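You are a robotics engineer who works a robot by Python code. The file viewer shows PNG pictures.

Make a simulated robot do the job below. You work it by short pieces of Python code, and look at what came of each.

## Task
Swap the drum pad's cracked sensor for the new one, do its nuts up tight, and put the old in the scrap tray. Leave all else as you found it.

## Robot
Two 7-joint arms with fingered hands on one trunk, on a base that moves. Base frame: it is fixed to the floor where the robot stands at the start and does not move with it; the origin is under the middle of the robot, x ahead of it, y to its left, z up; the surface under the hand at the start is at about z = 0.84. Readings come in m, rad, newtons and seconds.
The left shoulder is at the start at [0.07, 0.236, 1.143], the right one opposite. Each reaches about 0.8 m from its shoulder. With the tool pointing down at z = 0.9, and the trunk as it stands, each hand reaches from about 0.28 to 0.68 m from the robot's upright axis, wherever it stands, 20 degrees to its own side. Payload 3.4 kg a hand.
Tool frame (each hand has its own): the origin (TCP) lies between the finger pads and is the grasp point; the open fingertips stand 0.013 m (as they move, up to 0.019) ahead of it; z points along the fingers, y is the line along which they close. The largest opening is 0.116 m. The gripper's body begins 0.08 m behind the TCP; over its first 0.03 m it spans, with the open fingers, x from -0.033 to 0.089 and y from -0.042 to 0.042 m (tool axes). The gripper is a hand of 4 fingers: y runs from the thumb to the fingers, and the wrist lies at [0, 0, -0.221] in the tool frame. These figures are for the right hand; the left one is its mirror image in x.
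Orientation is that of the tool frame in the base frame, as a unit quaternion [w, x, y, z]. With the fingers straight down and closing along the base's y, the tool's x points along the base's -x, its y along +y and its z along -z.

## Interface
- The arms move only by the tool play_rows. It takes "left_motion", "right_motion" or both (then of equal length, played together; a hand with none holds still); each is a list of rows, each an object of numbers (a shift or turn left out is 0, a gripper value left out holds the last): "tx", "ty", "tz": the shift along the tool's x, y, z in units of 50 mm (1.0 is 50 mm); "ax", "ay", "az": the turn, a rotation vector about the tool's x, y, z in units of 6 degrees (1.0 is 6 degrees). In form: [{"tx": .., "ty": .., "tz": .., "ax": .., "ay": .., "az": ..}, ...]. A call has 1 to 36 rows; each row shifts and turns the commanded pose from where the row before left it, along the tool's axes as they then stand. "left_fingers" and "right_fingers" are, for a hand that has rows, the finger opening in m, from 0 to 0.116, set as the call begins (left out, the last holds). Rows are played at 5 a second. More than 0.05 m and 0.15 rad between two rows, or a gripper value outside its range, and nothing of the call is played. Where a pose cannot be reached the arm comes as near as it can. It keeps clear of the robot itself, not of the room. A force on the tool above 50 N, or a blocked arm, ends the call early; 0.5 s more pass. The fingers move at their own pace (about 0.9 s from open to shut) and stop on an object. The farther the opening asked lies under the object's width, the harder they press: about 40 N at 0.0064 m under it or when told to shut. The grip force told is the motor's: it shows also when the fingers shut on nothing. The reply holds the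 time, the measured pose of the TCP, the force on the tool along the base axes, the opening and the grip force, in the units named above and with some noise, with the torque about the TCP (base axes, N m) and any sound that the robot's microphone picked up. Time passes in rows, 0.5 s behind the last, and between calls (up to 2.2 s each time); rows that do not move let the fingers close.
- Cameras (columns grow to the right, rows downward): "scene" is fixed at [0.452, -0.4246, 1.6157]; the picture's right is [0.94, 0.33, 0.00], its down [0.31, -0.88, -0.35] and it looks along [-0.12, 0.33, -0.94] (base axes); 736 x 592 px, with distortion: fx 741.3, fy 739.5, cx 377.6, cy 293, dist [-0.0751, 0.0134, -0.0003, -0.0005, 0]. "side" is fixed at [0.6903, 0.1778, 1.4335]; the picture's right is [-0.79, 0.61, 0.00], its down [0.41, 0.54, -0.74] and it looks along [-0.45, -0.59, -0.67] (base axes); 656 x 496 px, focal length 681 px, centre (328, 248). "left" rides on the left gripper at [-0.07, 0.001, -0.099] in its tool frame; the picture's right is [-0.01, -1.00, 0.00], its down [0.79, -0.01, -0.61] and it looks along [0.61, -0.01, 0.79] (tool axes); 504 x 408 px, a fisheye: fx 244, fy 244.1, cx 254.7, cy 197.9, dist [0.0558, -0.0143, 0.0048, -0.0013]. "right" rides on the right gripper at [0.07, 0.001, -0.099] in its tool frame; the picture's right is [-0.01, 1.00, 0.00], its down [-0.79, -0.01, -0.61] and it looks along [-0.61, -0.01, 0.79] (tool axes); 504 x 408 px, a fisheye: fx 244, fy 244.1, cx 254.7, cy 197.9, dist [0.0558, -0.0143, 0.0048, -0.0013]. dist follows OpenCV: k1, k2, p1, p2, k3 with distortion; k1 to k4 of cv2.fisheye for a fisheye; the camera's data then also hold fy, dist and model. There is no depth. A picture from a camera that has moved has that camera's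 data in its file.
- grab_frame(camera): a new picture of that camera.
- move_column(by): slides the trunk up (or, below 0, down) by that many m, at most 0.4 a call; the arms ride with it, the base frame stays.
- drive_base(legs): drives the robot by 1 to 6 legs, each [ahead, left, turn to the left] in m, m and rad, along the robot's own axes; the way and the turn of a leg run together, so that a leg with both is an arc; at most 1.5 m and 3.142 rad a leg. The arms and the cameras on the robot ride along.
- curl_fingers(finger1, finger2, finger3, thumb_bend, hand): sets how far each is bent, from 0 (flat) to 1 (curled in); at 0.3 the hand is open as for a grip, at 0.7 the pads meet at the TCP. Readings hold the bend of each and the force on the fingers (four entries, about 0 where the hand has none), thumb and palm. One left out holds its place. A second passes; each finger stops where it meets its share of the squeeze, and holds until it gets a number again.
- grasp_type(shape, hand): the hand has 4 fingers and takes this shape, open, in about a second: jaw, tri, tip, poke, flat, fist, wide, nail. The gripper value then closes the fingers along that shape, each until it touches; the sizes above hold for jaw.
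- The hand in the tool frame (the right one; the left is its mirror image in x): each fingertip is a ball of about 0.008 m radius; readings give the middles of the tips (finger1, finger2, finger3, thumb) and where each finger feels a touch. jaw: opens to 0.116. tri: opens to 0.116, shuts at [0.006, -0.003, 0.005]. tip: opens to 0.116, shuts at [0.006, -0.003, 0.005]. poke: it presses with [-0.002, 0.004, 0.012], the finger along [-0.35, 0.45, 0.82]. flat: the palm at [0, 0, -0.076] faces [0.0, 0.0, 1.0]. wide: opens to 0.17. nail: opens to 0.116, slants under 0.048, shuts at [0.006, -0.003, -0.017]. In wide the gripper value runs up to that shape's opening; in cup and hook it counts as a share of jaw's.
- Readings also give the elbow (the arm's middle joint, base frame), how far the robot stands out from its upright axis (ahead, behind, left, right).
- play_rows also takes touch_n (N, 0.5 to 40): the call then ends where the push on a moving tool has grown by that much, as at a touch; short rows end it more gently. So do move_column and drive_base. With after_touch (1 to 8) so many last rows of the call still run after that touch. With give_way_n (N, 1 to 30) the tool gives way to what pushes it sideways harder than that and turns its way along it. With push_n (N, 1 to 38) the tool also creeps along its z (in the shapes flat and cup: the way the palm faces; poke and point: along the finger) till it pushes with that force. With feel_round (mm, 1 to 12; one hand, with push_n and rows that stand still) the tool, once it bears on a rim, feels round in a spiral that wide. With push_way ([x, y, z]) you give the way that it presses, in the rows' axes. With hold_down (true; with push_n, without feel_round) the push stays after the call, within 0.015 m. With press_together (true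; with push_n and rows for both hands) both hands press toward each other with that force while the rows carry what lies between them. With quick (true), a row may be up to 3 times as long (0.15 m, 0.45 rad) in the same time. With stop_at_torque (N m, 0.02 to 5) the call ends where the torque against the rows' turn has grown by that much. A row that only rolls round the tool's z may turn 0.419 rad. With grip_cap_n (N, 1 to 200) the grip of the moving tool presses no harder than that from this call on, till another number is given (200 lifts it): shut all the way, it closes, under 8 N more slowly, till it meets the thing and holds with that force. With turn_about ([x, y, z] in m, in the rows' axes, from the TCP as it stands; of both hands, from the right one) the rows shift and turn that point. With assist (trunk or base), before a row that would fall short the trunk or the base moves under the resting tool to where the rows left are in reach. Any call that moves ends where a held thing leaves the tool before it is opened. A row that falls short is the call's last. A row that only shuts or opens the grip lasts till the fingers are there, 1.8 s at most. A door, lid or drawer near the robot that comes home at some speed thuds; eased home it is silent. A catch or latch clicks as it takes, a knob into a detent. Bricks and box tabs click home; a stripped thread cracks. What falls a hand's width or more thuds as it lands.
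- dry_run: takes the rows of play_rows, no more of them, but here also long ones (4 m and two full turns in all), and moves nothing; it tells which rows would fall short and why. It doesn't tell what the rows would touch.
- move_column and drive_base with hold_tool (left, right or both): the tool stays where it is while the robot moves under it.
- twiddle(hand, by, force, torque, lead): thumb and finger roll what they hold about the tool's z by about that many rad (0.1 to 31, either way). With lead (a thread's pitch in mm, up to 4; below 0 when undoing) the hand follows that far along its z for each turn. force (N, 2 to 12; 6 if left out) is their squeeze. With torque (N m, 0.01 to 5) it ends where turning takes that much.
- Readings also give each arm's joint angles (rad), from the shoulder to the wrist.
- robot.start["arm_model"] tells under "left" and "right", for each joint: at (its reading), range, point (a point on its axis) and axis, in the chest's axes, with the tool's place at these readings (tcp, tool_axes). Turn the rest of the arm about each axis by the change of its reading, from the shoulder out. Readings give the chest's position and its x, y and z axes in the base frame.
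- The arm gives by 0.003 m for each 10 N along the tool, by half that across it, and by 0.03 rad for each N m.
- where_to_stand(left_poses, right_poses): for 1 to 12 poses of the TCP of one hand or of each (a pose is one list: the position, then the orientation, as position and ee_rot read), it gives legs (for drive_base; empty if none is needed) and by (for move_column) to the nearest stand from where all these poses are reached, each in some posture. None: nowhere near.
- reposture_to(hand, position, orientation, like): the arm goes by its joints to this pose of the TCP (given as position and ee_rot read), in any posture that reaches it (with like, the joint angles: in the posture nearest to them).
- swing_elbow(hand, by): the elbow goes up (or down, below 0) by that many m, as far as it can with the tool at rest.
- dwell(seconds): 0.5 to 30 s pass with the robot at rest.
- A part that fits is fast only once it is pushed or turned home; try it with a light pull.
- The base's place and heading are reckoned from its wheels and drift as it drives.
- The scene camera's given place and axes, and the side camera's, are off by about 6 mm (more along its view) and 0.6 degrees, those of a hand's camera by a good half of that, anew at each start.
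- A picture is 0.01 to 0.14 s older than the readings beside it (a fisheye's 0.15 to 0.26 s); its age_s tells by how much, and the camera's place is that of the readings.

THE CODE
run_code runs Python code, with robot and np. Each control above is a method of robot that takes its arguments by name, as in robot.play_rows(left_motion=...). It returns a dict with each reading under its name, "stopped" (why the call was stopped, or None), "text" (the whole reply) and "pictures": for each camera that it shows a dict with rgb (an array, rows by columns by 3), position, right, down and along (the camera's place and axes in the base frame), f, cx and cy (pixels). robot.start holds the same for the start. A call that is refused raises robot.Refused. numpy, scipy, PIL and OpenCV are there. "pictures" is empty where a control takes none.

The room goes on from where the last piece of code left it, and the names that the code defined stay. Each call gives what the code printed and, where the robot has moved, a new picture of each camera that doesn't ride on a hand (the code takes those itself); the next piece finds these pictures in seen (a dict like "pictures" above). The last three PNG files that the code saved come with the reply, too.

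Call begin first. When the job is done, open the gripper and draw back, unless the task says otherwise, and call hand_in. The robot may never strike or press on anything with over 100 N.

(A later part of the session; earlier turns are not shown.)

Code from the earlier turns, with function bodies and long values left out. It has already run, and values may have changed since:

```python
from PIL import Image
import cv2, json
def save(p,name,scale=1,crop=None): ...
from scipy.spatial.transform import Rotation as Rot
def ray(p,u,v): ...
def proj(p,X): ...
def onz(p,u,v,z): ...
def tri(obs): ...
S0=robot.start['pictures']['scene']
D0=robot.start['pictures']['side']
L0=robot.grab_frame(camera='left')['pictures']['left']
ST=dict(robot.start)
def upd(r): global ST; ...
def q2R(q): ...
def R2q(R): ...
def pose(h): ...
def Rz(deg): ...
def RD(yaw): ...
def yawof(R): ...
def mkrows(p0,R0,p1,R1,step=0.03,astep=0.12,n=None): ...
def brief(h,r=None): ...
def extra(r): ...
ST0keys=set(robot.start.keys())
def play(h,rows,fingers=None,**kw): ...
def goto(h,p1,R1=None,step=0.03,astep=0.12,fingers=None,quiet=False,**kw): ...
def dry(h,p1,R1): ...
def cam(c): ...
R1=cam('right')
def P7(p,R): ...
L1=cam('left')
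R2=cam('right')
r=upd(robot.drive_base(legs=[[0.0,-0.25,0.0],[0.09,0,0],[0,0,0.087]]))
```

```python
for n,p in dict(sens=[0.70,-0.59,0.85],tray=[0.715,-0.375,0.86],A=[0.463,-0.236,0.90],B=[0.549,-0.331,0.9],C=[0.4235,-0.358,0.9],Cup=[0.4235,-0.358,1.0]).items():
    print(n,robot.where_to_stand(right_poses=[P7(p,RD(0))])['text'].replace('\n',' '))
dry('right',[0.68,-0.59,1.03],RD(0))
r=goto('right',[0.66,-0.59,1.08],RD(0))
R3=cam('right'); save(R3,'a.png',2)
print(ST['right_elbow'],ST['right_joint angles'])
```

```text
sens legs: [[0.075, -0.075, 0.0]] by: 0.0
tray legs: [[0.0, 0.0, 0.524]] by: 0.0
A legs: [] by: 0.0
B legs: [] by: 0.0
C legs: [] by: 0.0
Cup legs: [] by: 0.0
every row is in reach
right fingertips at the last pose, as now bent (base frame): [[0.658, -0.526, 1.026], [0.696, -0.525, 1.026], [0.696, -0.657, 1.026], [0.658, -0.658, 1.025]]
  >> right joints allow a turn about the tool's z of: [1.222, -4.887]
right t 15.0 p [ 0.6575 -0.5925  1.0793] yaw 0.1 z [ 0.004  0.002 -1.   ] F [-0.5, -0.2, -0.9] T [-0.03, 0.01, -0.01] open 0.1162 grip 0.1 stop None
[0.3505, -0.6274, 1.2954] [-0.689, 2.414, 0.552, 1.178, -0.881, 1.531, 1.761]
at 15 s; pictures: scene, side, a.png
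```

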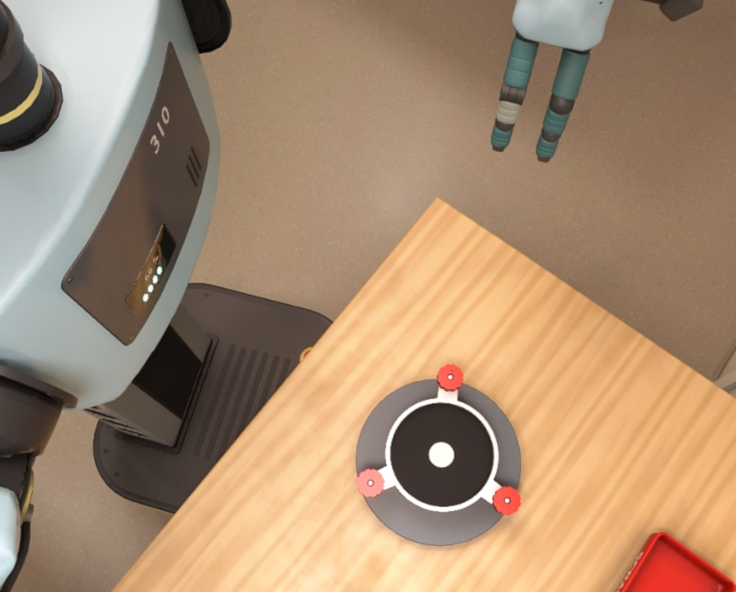

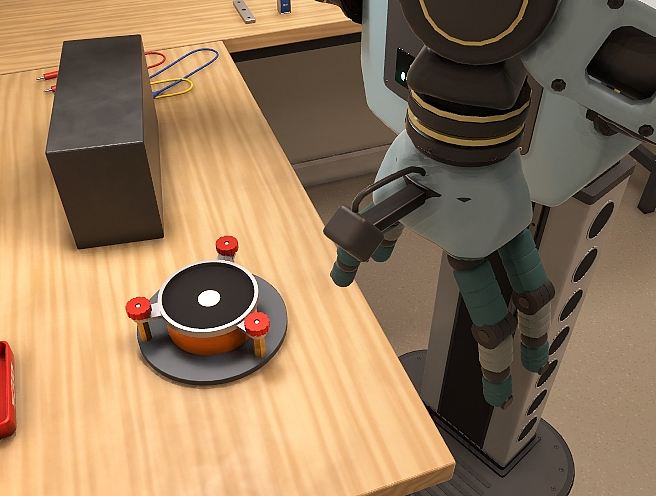

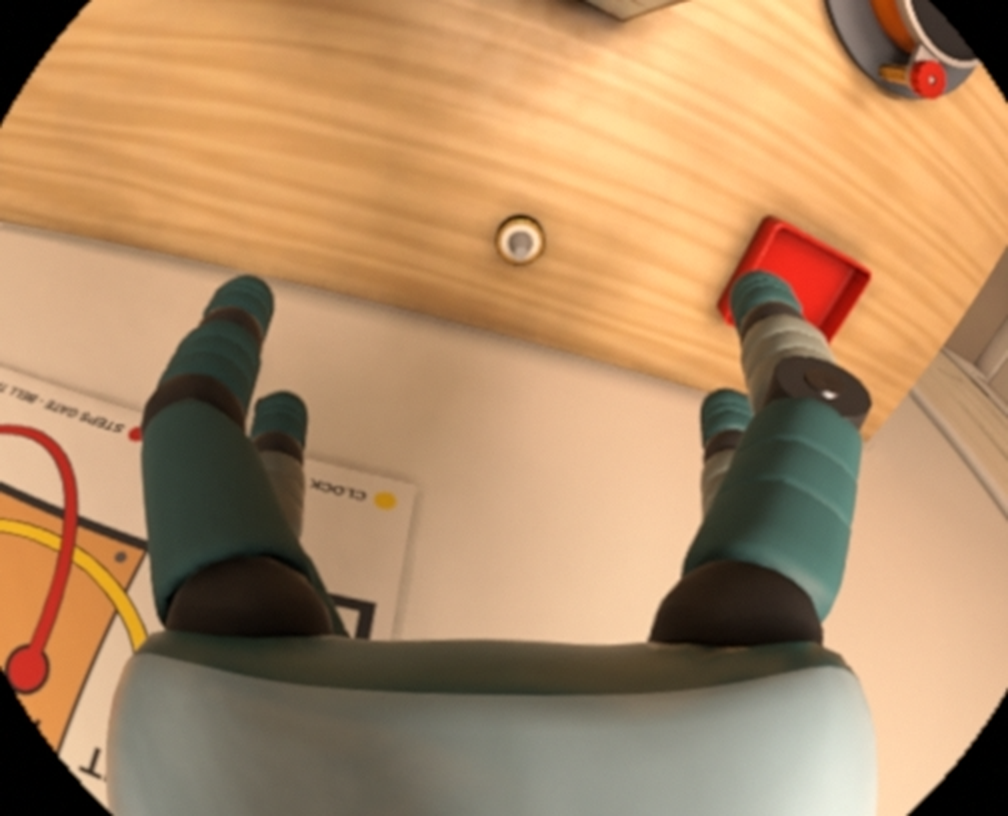

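```python
print(onz(R3,260,119.5,0.85))
dry('right',[0.705,-0.585,0.85],RD(0))
dry('right',[0.72,-0.375,0.86],RD(0))
dry('right',[0.70,-0.385,0.86],RD(0))
r=goto('right',[0.68,-0.587,0.96],RD(0))
R4=cam('right'); save(R4,'a.png',2)
print(ST['right_elbow'],ST['right_joint angles'])
u=proj(R4,[0.705,-0.585,0.85]); save(R4,'b.png',10,(int(u[0])-40,int(u[1])-40,int(u[0])+40,int(u[1])+40)); print(u)
```

```text
[ 0.7011 -0.5869  0.85  ]
right hand would fall short: row 6 (row 6: joint 1, 2 at its end (1 is at the shoulder); short by 0.021 m and 0.0 rad; another posture of the arm reaches the last pose; with assist the robot looks for a place from which the rows are in reach)
right fingertips at the last pose, as now bent (base frame): [[0.685, -0.518, 0.846], [0.723, -0.518, 0.846], [0.723, -0.65, 0.846], [0.685, -0.65, 0.846]]
right hand would fall short: row 5, 6, 7, 8 (row 5: joint 1, 2 at its end (1 is at the shoulder); short by 0.005 m and 0.0 rad; another posture of the arm reaches the last pose; with assist the robot looks for a place from which the rows are in reach)
right fingertips at the last pose, as now bent (base frame): [[0.7, -0.308, 0.856], [0.738, -0.308, 0.856], [0.738, -0.44, 0.856], [0.7, -0.44, 0.856]]
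right hand would fall short: row 6, 7, 8 (row 6: joint 1, 2 at its end (1 is at the shoulder); short by 0.02 m and 0.0 rad; another posture of the arm reaches the last pose; with assist the robot looks for a place from which the rows are in reach)
right fingertips at the last pose, as now bent (base frame): [[0.68, -0.318, 0.856], [0.718, -0.318, 0.856], [0.718, -0.45, 0.856], [0.68, -0.45, 0.856]]
  >> right joints allow a turn about the tool's z of: [1.222, -4.887]
right t 17.0 p [ 0.6802 -0.5875  0.9606] yaw 0.1 z [ 0.002  0.    -1.   ] F [-0.3, -0.1, 0.5] T [-0.01, -0.02, 0.01] open 0.1162 grip 0.0 stop None
[0.3827, -0.6275, 1.2537] [-0.934, 2.417, 0.546, 1.194, -0.906, 1.278, 1.777]
[257.8648 141.9605]
at 17 s; pictures: scene, side, a.png, b.png
```

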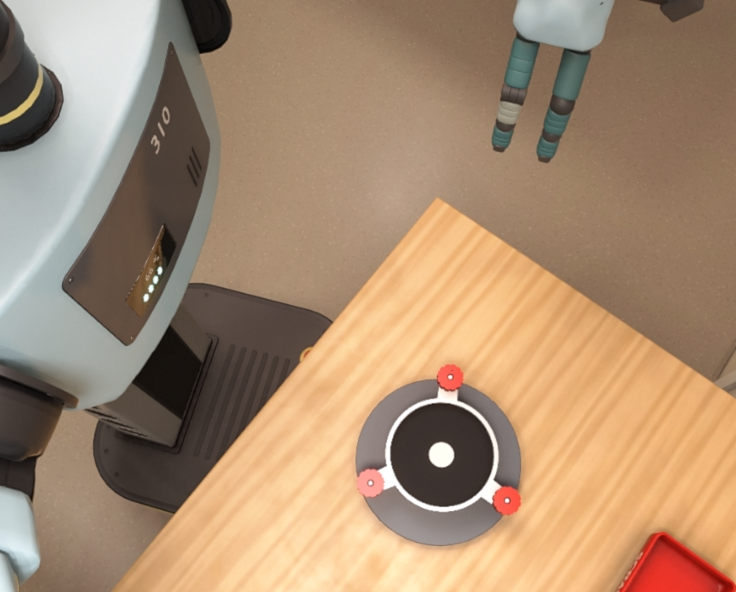

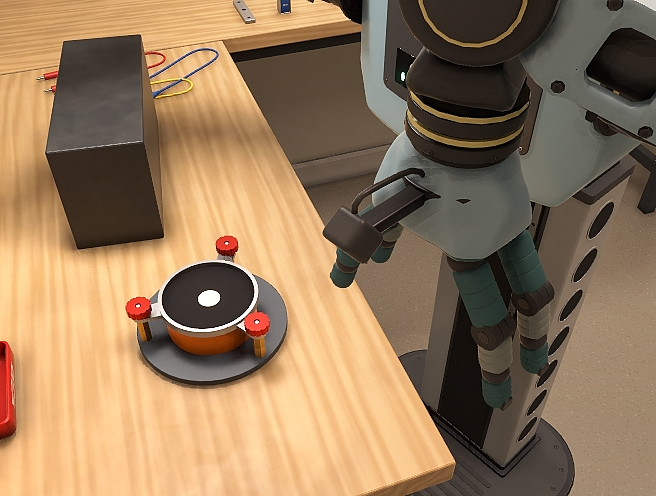

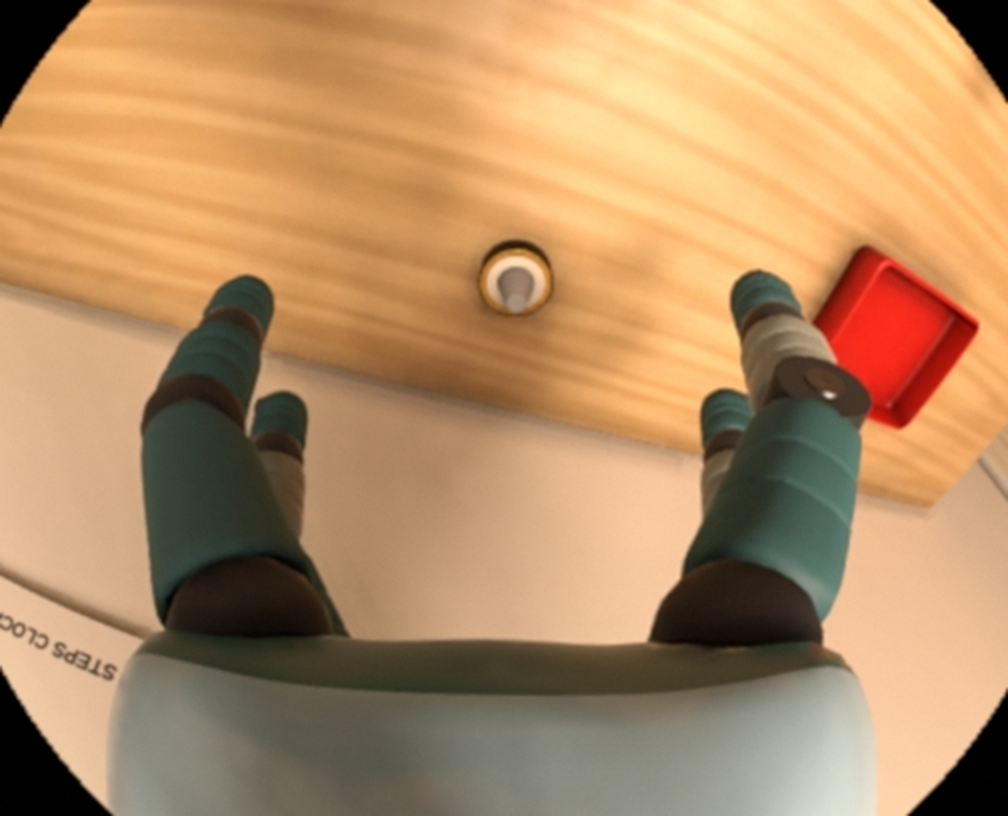

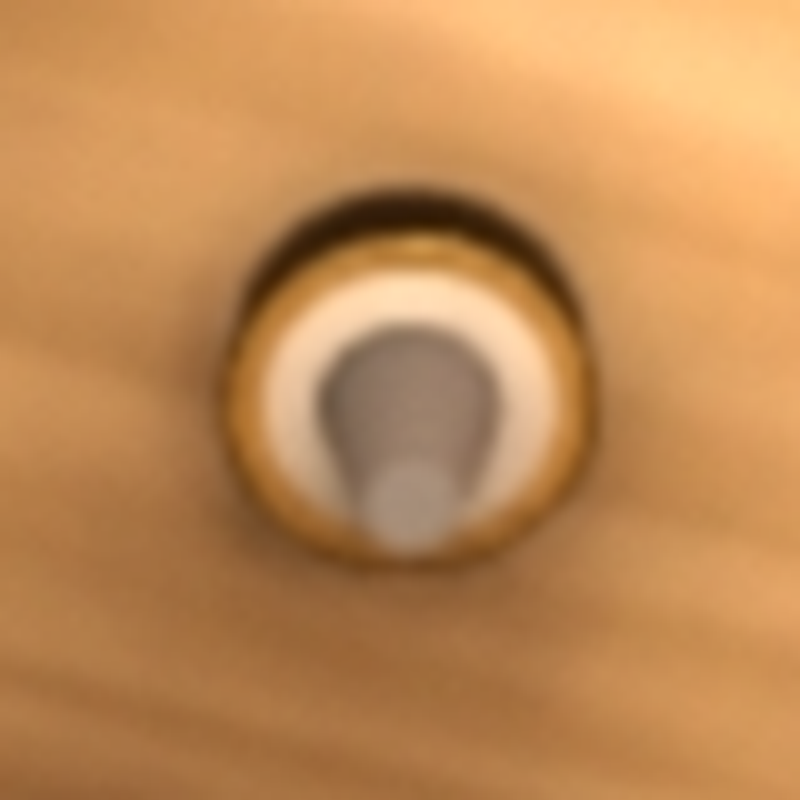

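```python
def extra(r):
    for l in r['text'].split('\n'):
        k=l.split(':')[0]
        if k not in ST0keys and 'joints allow' not in l: print('  >>',l)
r=goto('right',[0.66,-0.587,1.08],RD(0))
r=goto('right',[0.52,-0.33,1.08],RD(0))
r=upd(robot.grasp_type(shape='tip',hand='right'))
print(r['right_fingertips'],r['right_opening'])
views=[]
def view(h):
    upd(robot.dwell(seconds=0.5))
    p=cam(h); p['tool']=pose(h); return p
for pos,yaw in [([0.52,-0.33,1.0],0),([0.47,-0.30,0.97],0),([0.47,-0.31,0.97],60),([0.49,-0.30,0.97],-60)]:
    goto('right',pos,RD(yaw)); views.append(view('right'))
def mosaic(ps,name,cols=2,scale=1.5):
    ims=[cv2.resize(p['rgb'],None,fx=scale,fy=scale,interpolation=cv2.INTER_CUBIC) for p in ps]
    while len(ims)%cols: ims.append(ims[0]*0)
    Image.fromarray(np.vstack([np.hstack(ims[i:i+cols]) for i in range(0,len(ims),cols)])).save(name)
mosaic(views,'a.png')
print(ST['right_elbow'],ST['right_joint angles'])
```

```text
right t 18.6 p [ 0.6597 -0.5842  1.082 ] yaw 0.1 z [-0.004 -0.    -1.   ] F [0.4, -1.1, 0.3] T [0.0, 0.03, -0.02] open 0.1162 grip 0.0 stop None
right t 21.2 p [ 0.52   -0.3301  1.0795] yaw 0.0 z [-0.004 -0.002 -1.   ] F [0.1, 0.7, -0.2] T [-0.03, -0.02, 0.03] open 0.1162 grip 0.1 stop None
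[[0.0182, 0.0663, 0.004], [-0.0189, 0.0661, 0.0046], [-0.0188, -0.066, 0.0052], [0.0186, -0.0662, 0.0047]] 0.1162
right t 23.3 p [ 0.5202 -0.3314  0.9993] yaw -0.3 z [ 0.004 -0.    -1.   ] F [0.1, 0.6, -0.1] T [-0.01, 0.02, -0.02] open 0.1162 grip 0.0 stop None
right t 25.7 p [ 0.4709 -0.3002  0.9698] yaw 0.1 z [ 0.002  0.002 -1.   ] F [0.3, 0.6, 0.6] T [0.0, 0.01, 0.05] open 0.1162 grip 0.0 stop None
right t 28.5 p [ 0.4703 -0.311   0.9712] yaw 60.0 z [-0.0013  0.0062 -1.    ] F [0.5, 0.7, 0.6] T [0.0, 0.0, -0.02] open 0.1162 grip 0.0 stop None
  >> right hand out of reach, approached as far as the arm can: row 11 (row 11: joint 2, 7 at its end (1 is at the shoulder); short by 0.002 m and 0.105 rad)
right t 31.4 p [ 0.4814 -0.306   0.9703] yaw -5.5 z [ 0.0001  0.002  -1.    ] F [0.2, 0.0, -0.1] T [-0.01, 0.0, 0.0] open 0.1162 grip 0.1 stop None
[0.3918, -0.5848, 1.2788] [-0.922, 2.553, 1.059, 2.072, -1.141, 1.236, 3.025]
at 32 s; pictures: scene, side, a.png
```

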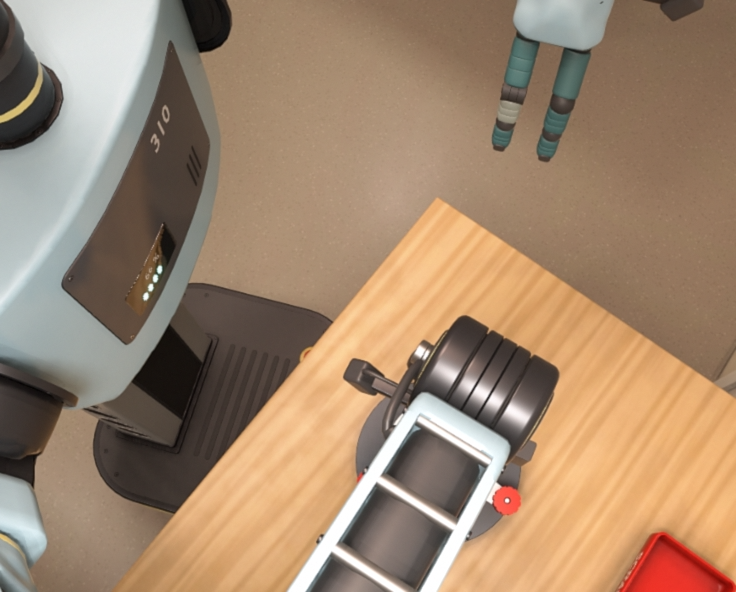

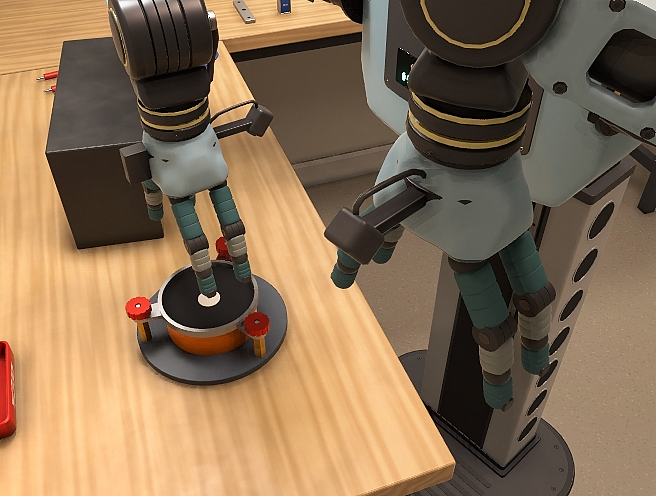

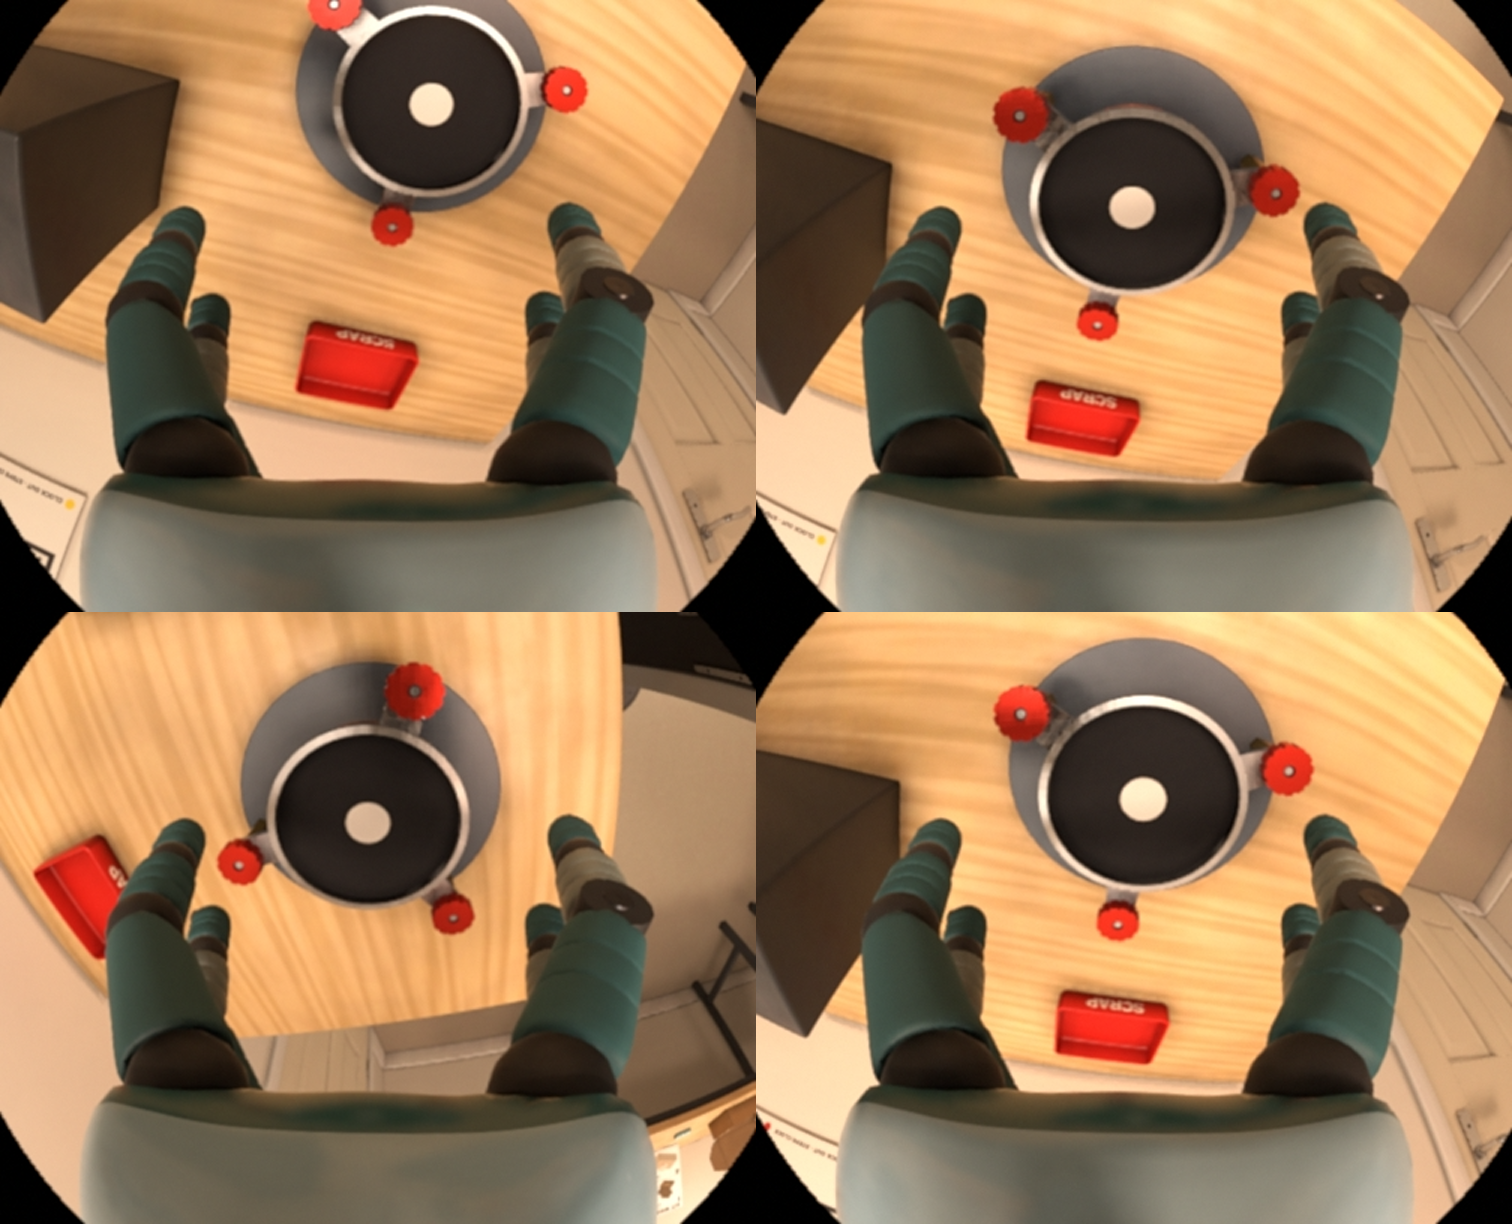

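```python
goto('right',[0.48,-0.31,0.98],RD(40))
r=upd(robot.swing_elbow(hand='right',by=-0.06)); extra(r); print(ST['right_elbow'],ST['right_joint angles'])
for pos,yaw in [([0.48,-0.31,0.96],120),([0.475,-0.31,0.96],180),([0.48,-0.31,0.96],240),([0.48,-0.31,1.03],150)]:
    goto('right',pos,RD(yaw)); views.append(view('right'))
    print(ST['right_elbow'],ST['right_joint angles'])
mosaic(views[4:],'a.png')
```

```text
right t 33.7 p [ 0.4801 -0.3105  0.9802] yaw 40.2 z [-0.0044  0.0005 -1.    ] F [-0.5, 0.4, 0.2] T [-0.01, 0.01, -0.02] open 0.1162 grip 0.0 stop None
  >> right hand out of reach, approached as far as the arm can: row 1
[0.4061, -0.6059, 1.2308] [-1.138, 2.457, 1.319, 2.077, -1.262, 1.44, 2.285]
right t 37.5 p [ 0.4799 -0.3083  0.9592] yaw 120.0 z [ 0.0017 -0.001  -1.    ] F [0.3, 0.2, 0.2] T [-0.01, -0.02, 0.02] open 0.1162 grip 0.1 stop None
[0.4, -0.5935, 1.2573] [-1.016, 2.513, 1.129, 2.089, -1.223, 1.283, 0.876]
right t 40.3 p [ 0.4766 -0.3106  0.9603] yaw -179.9 z [ 0.  0. -1.] F [0.1, -0.8, -0.2] T [0.03, 0.0, -0.02] open 0.1162 grip 0.0 stop None
[0.3968, -0.5963, 1.2591] [-1.012, 2.503, 1.127, 2.114, -1.229, 1.279, -0.161]
right t 43.1 p [ 0.4788 -0.3102  0.9608] yaw -120.0 z [-0.0035 -0.002  -1.    ] F [-0.4, 0.3, -0.7] T [0.0, 0.01, 0.01] open 0.1162 grip 0.0 stop None
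[0.4002, -0.5984, 1.2566] [-1.033, 2.501, 1.145, 2.093, -1.234, 1.297, -1.22]
right t 47.0 p [ 0.4792 -0.3098  1.0287] yaw 150.1 z [ 0.003   0.0033 -1.    ] F [0.9, 0.0, 0.4] T [-0.03, 0.03, 0.02] open 0.1162 grip 0.1 stop None
[0.3665, -0.5888, 1.3073] [-0.766, 2.543, 1.075, 2.039, -0.981, 1.319, 0.236]
at 48 s; pictures: scene, side, a.png
```

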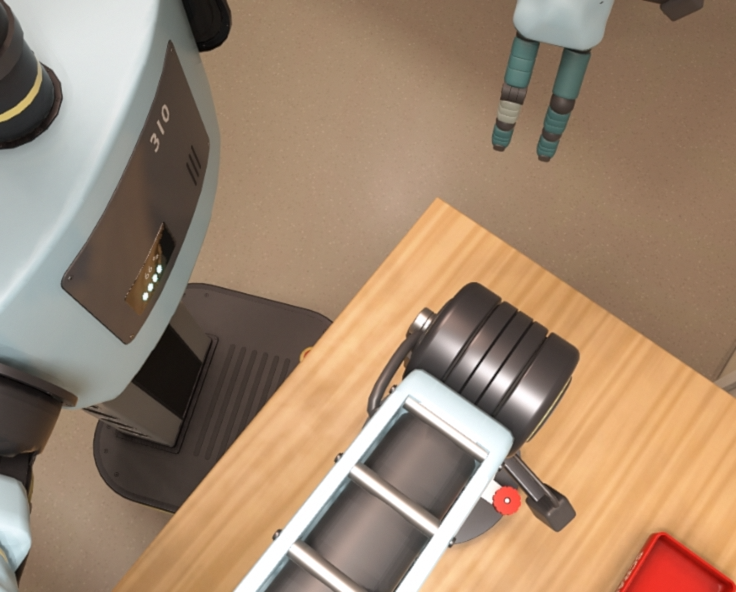

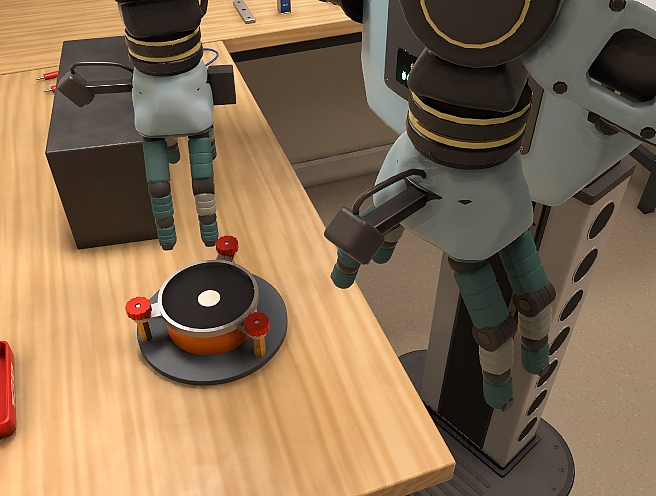

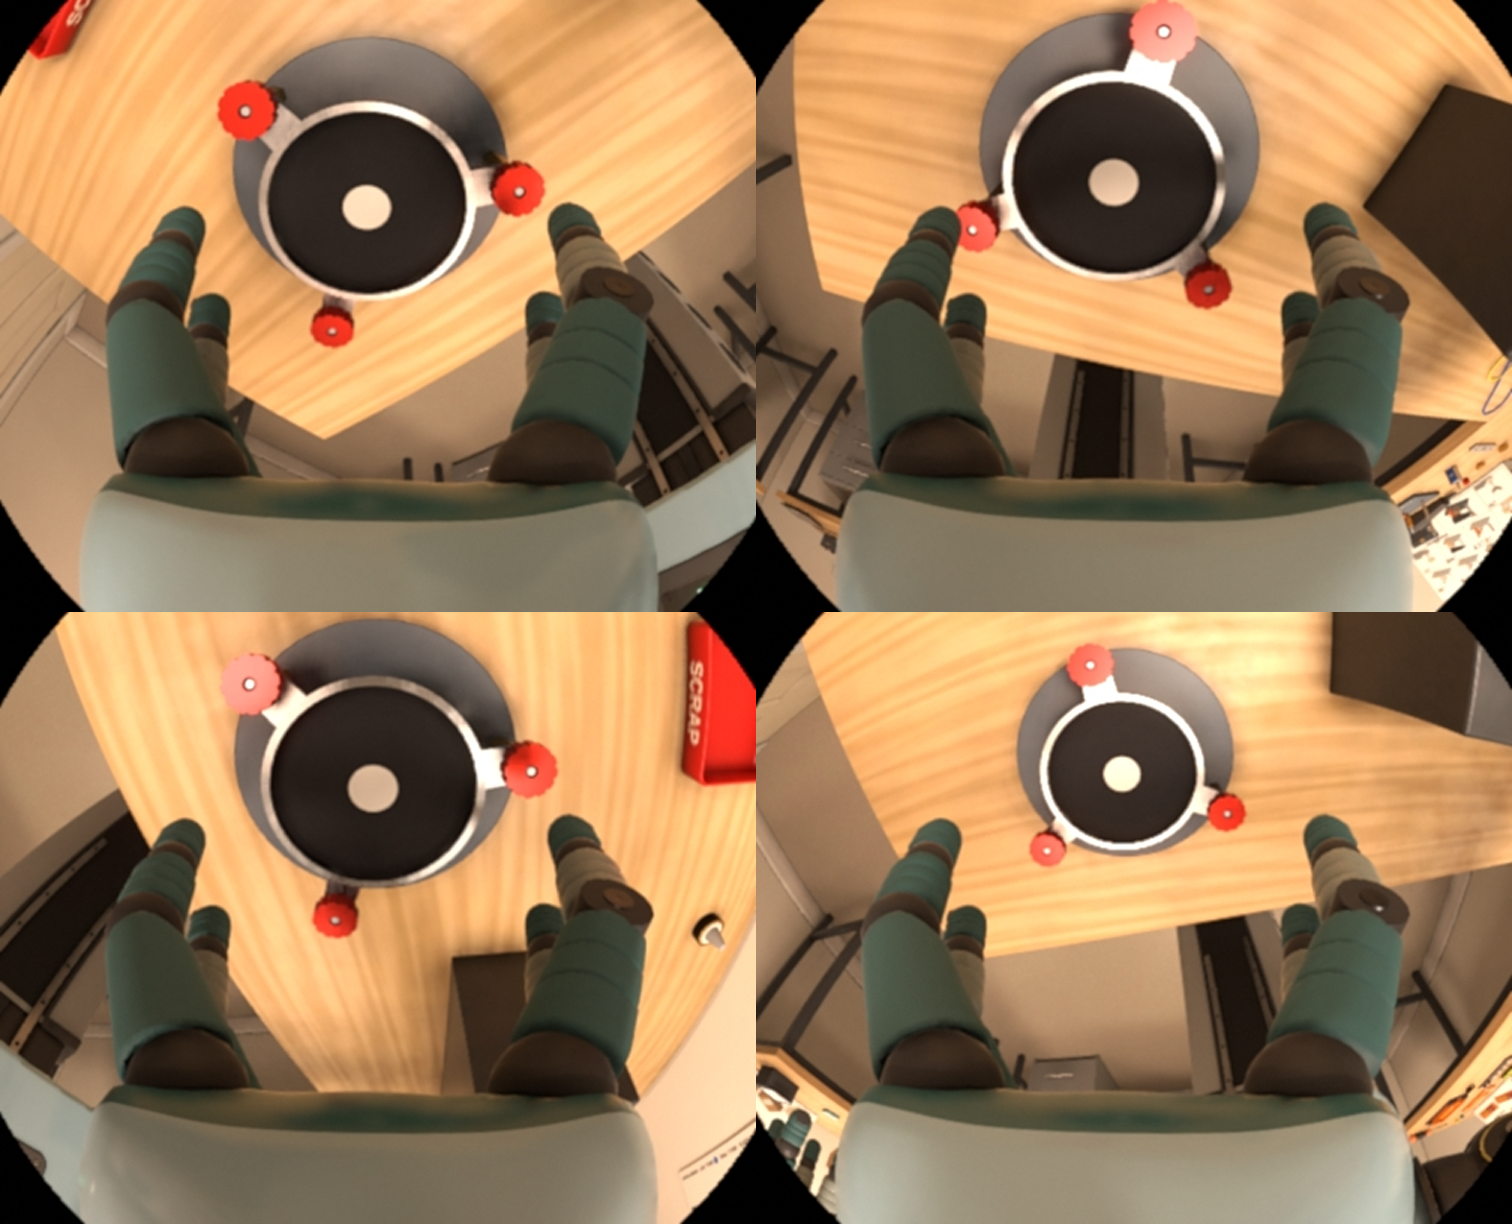

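```python
from scipy.optimize import least_squares
g={0:dict(C=(334,5),A=(567,90),B=(392,228),O=(431,104)),
1:dict(C=(1019,116),A=(1276,193),B=(1097,325),O=(1132,207)),
2:dict(C=(414,691),B=(239,865),A=(453,917),O=(368,823)),
3:dict(C=(1020,714),A=(1289,771),B=(1117,924),O=(1143,799)),
4:dict(B=(245,111),C=(519,191),A=(332,331),O=(367,207)),
5:dict(B=(1163,32),A=(972,230),C=(1208,290),O=(1113,182)),
6:dict(A=(249,684),B=(531,771),C=(335,920),O=(373,788)),
7:dict(B=(1090,665),A=(1047,851),C=(1227,813),O=(1122,774))}
def stud_px(p,u,v,rad=4.0,S=8):
    im=p['rgb'].astype(np.float32)
    W=int(rad*2+4)
    for it in range(3):
        M=np.array([[1/S,0,u-W/2],[0,1/S,v-W/2]],np.float32)
        c=cv2.warpAffine(im,M,(W*S+1,W*S+1),flags=cv2.INTER_CUBIC|cv2.WARP_INVERSE_MAP,borderMode=cv2.BORDER_REPLICATE)
        yy,xx=np.mgrid[:W*S+1,:W*S+1]; rr=np.hypot(xx/S-W/2,yy/S-W/2)
        f=(c[...,1]+c[...,2])/2
        m=rr<rad; lo=np.percentile(f[m],30); hi=f[m].max()
        w=np.clip(f-(lo+0.4*(hi-lo)),0,None)*m
        u+= (w*(xx/S-W/2)).sum()/w.sum(); v+=(w*(yy/S-W/2)).sum()/w.sum()
    return u,v
def disc_px(p,u,v,rad=24):
    f=p['rgb'].astype(np.float32).mean(2); yy,xx=np.mgrid[:f.shape[0],:f.shape[1]]
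    m=np.hypot(xx-u,yy-v)<rad; hi=np.percentile(f[m],90); lo=np.percentile(f[m],10)
    w=np.clip((f-lo)/(hi-lo)*3-1,0,1)*m
    return (w*xx).sum()/w.sum(),(w*yy).sum()/w.sum()
obs=[]
for i,d in g.items():
    for n,(x,y) in d.items():
        u=((x%756)+0.5)/1.5-0.5; v=((y%612)+0.5)/1.5-0.5
        uv=disc_px(views[i],u,v) if n=='O' else stud_px(views[i],u,v)
        obs.append((i,n,np.array(uv)))
def camR(p): return np.array([p['right'],p['down'],p['along']]).T
def corr(p,x):
    q=dict(p); R=camR(p); q['position']=p['position']+R@x[:3]; R2=R@Rot.from_rotvec(x[3:6]).as_matrix()
    q['right'],q['down'],q['along']=R2.T
    return q
names='ABCO'
def res(x):
    out=[]
    pv=x[18:].reshape(-1,6)
    for i,n,uv in obs:
        k=names.index(n); out+=list((proj(corr(corr(views[i],pv[i]),x[:6]),x[6+3*k:9+3*k])-uv)/0.25)
    out+=list(x[:3]/0.003)+list(x[3:6]/0.008)
    out+=list((pv/np.array([3e-4]*3+[1e-3]*3)).ravel())
    return np.array(out)
x0=np.r_[np.zeros(6),0.463,-0.236,0.903,0.549,-0.331,0.903,0.4235,-0.358,0.903,0.478,-0.308,0.889,np.zeros(6*len(views))]
s=least_squares(res,x0,x_scale=0.001)
print('cam',s.x[:6]); PT={n:s.x[6+3*k:9+3*k] for k,n in enumerate(names)}; print(PT)
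print('rms px',np.sqrt(np.mean(s.fun[:2*len(obs)]**2))*0.25); print(s.x[18:].reshape(-1,6)*1000)
print('sd',np.sqrt(np.diag(np.linalg.inv(s.jac.T@s.jac)))[:18]*1000)
for a,b in ['AB','BC','CA']: print(np.linalg.norm(PT[a]-PT[b]))
print((PT['A']+PT['B']+PT['C'])/3)
CAL={'right':s.x[:6].copy()}
for p in views: 
    tp,tR=p['tool']; print(tR.T@(p['position']-tp))
```

```text
cam [ 0.0027  0.0006  0.0015 -0.0012 -0.0024  0.0044]
{'A': array([ 0.4665, -0.2289,  0.8985]), 'B': array([ 0.5525, -0.3246,  0.8987]), 'C': array([ 0.4268, -0.3513,  0.8987]), 'O': array([ 0.4819, -0.3016,  0.8828])}
rms px 0.11513344698701712
[[ 0.0888  0.3054  0.2105 -0.8404  0.0262  0.2951]
 [ 0.1354 -0.3665 -0.144   0.6265  0.1571  0.1448]
 [ 0.1364  0.3546  0.2277 -0.7189 -0.0361  0.225 ]
 [-0.0526 -0.1001 -0.0101  0.296  -0.2262  0.2434]
 [ 0.1202 -0.3023  0.0775  0.3776  0.2004 -0.0574]
 [-0.2828 -0.2122 -0.2575  0.4476 -0.0428 -0.729 ]
 [-0.2931  0.7261 -0.0321 -1.3159 -0.3107 -0.6799]
 [ 0.1753 -0.3975 -0.0597  1.1085  0.1946  0.6261]]
sd [0.5838 1.8689 2.3929 1.8692 3.9663 4.5555 0.4974 0.4964 3.1622 0.4288 0.4286 3.1633 0.3988 0.4022 3.1585 0.1635 0.1608 3.1909]
0.12868999465850936
0.1285827519357724
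0.128709774651923
[ 0.4819 -0.3016  0.8986]
[ 0.0696 -0.0002 -0.1001]
[ 0.0696  0.0003 -0.0986]
[ 0.0704  0.0014 -0.0986]
[ 0.0699 -0.0002 -0.0988]
[ 0.071   0.0012 -0.0994]
[ 0.0679  0.0015 -0.0984]
[ 0.0703  0.002  -0.0973]
[ 0.0703  0.0008 -0.1002]
at 48 s; pictures: none, as the robot has not moved
```

```python
AM=robot.start['arm_model']
def fk(h,q):
    m=AM[h]; T=np.eye(4); pts=[]
    for i in range(7):
        a=np.array(m['axis'][i]); a/=np.linalg.norm(a); p=np.array(m['point'][i]); pts.append((T@np.r_[p,1])[:3])
        R=Rot.from_rotvec(a*(q[i]-m['at'][i])).as_matrix(); M=np.eye(4); M[:3,:3]=R; M[:3,3]=p-R@p; T=T@M
    tcp=(T@np.r_[m['tcp'],1])[:3]; C=np.array(ST['chest axes']).T; c=np.array(ST['chest position'])
    return c+C@tcp,[c+C@p for p in pts],C@T[:3,:3]@np.array(m['tool_axes']).T
goto('right',[0.48,-0.42,1.14],RD(90))
q=np.array(ST['right_joint angles']); print(q,fk('right',q)[0])
q2=q.copy(); q2[0]+=np.pi; q2[1]=np.pi-q[1]; q2[2]-=np.pi
print(q2,fk('right',q2)[0])
for t in np.linspace(0,1,9):
    a=fk('right',q+(q2-q)*t); print(round(t,2),a[0],a[1][3],a[1][5])
```

```text
right t 49.9 p [ 0.4796 -0.4216  1.1397] yaw 89.7 z [ 0.0043  0.0042 -1.    ] F [0.2, 0.0, -0.6] T [0.0, 0.01, 0.02] open 0.1162 grip 0.2 stop None
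[-0.377  2.285  0.908  1.953 -0.813  1.641  0.958] [ 0.4764 -0.4196  1.1409]
[ 2.7646  0.8566 -2.2336  1.953  -0.813   1.641   0.958 ] [ 0.4763 -0.4197  1.1409]
0.0 [ 0.4764 -0.4196  1.1409] [ 0.284  -0.6538  1.3197] [ 0.4751 -0.4202  1.3624]
0.12 [ 0.479  -0.4978  1.1605] [ 0.2213 -0.6955  1.296 ] [ 0.4606 -0.5263  1.3794]
0.25 [ 0.4725 -0.5391  1.1559] [ 0.188  -0.7256  1.2459] [ 0.4439 -0.6095  1.364 ]
0.38 [ 0.4735 -0.5358  1.1407] [ 0.1922 -0.7409  1.1923] [ 0.4472 -0.6471  1.3304]
0.5 [ 0.4793 -0.4967  1.1318] [ 0.2273 -0.7409  1.1584] [ 0.4709 -0.6328  1.3063]
0.62 [ 0.4791 -0.443   1.1318] [ 0.2745 -0.7281  1.1592] [ 0.495  -0.578   1.3067]
0.75 [ 0.4721 -0.4002  1.1321] [ 0.3107 -0.7064  1.1956] [ 0.5017 -0.5066  1.3241]
0.88 [ 0.469  -0.3889  1.1307] [ 0.3169 -0.6805  1.2558] [ 0.4912 -0.4463  1.3435]
1.0 [ 0.4763 -0.4197  1.1409] [ 0.2839 -0.6539  1.3197] [ 0.475  -0.4203  1.3624]
at 50 s; pictures: scene, side
```

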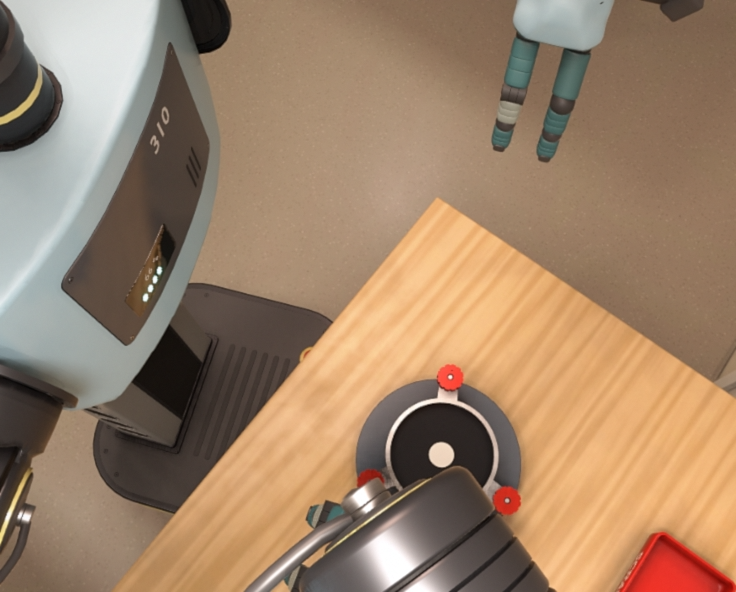

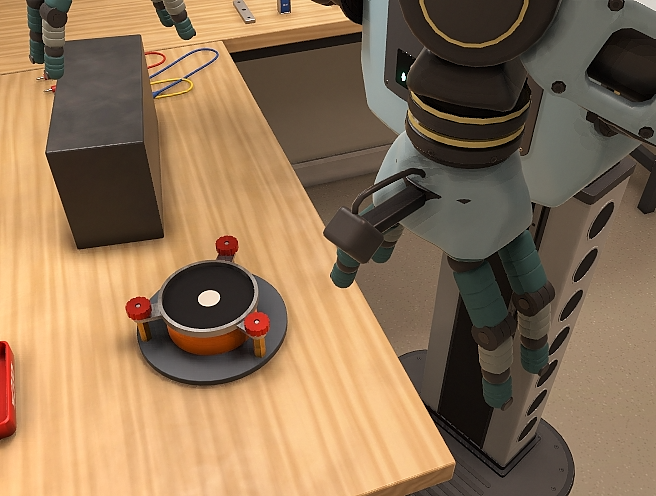

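```python
r=upd(robot.reposture_to(hand='right',position=[0.48,-0.42,1.14],orientation=R2q(RD(90)),like=[2.4,0.8,-1.9,1.95,-1.0,1.8,0.96])); extra(r)
brief('right'); print(ST['right_elbow'],ST['right_joint angles'])
goto('right',[0.48,-0.31,1.10],RD(90))
goto('right',[0.48,-0.31,0.98],RD(90)); print(ST['right_elbow'],ST['right_joint angles'])
tipv=[]
for o in [0.045,0.027,0.0]:
    play('right',[{}]*4,fingers=o); print(o,ST['right_opening'],ST['right_fingertips'],ST['right_bend']); tipv.append(view('right'))
mosaic(tipv,'a.png')
```

```text
right t 53.9 p [ 0.4808 -0.4201  1.1393] yaw 90.3 z [ 0.0014  0.0014 -1.    ] F [0.1, 0.7, -0.2] T [0.02, 0.01, 0.0] open 0.1162 grip 0.0 stop None
[0.3229, -0.6686, 1.2742] [2.402, 0.96, -1.805, 1.953, -0.963, 1.813, 1.094]
right t 55.2 p [ 0.4796 -0.3093  1.1008] yaw 89.8 z [-0.     -0.0057 -1.    ] F [-0.3, 0.7, 0.1] T [-0.03, 0.0, -0.02] open 0.1162 grip 0.1 stop None
right t 56.7 p [ 0.4805 -0.3092  0.98  ] yaw 89.8 z [-0.0028 -0.0028 -1.    ] F [0.1, 0.0, -0.1] T [0.02, 0.02, -0.01] open 0.1162 grip 0.0 stop None
[0.3953, -0.5957, 1.262] [2.143, 0.646, -1.967, 2.079, -1.187, 1.337, 1.386]
  >> left_mean force: [0.07, -0.05, 0.09]
  >> right_mean force: [-0.04, -0.06, 0.04]
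0.045 0.0435 [[0.0186, 0.0304, 0.0051], [-0.0186, 0.0298, 0.006], [-0.0191, -0.0302, 0.0049], [0.0194, -0.0303, 0.0056]] [0.55, 0.55, 0.55, 0.55]
  >> left_mean force: [0.03, -0.05, 0.06]
  >> right_mean force: [0.27, 0.08, 0.15]
0.027 0.0271 [[0.0186, 0.0213, 0.0049], [-0.0188, 0.0203, 0.0046], [-0.0188, -0.0217, 0.0049], [0.0195, -0.0213, 0.0049]] [0.61, 0.61, 0.61, 0.61]
  >> left_mean force: [-0.06, -0.24, 0.1]
  >> right_mean force: [-0.03, -0.08, -0.04]
0.0 0.0 [[0.0192, 0.0064, 0.0039], [-0.0196, 0.0039, 0.0041], [-0.0185, -0.0038, 0.0045], [0.0194, -0.003, 0.0031]] [0.71, 0.72, 0.72, 0.72]
at 64 s; pictures: scene, side, a.png
```

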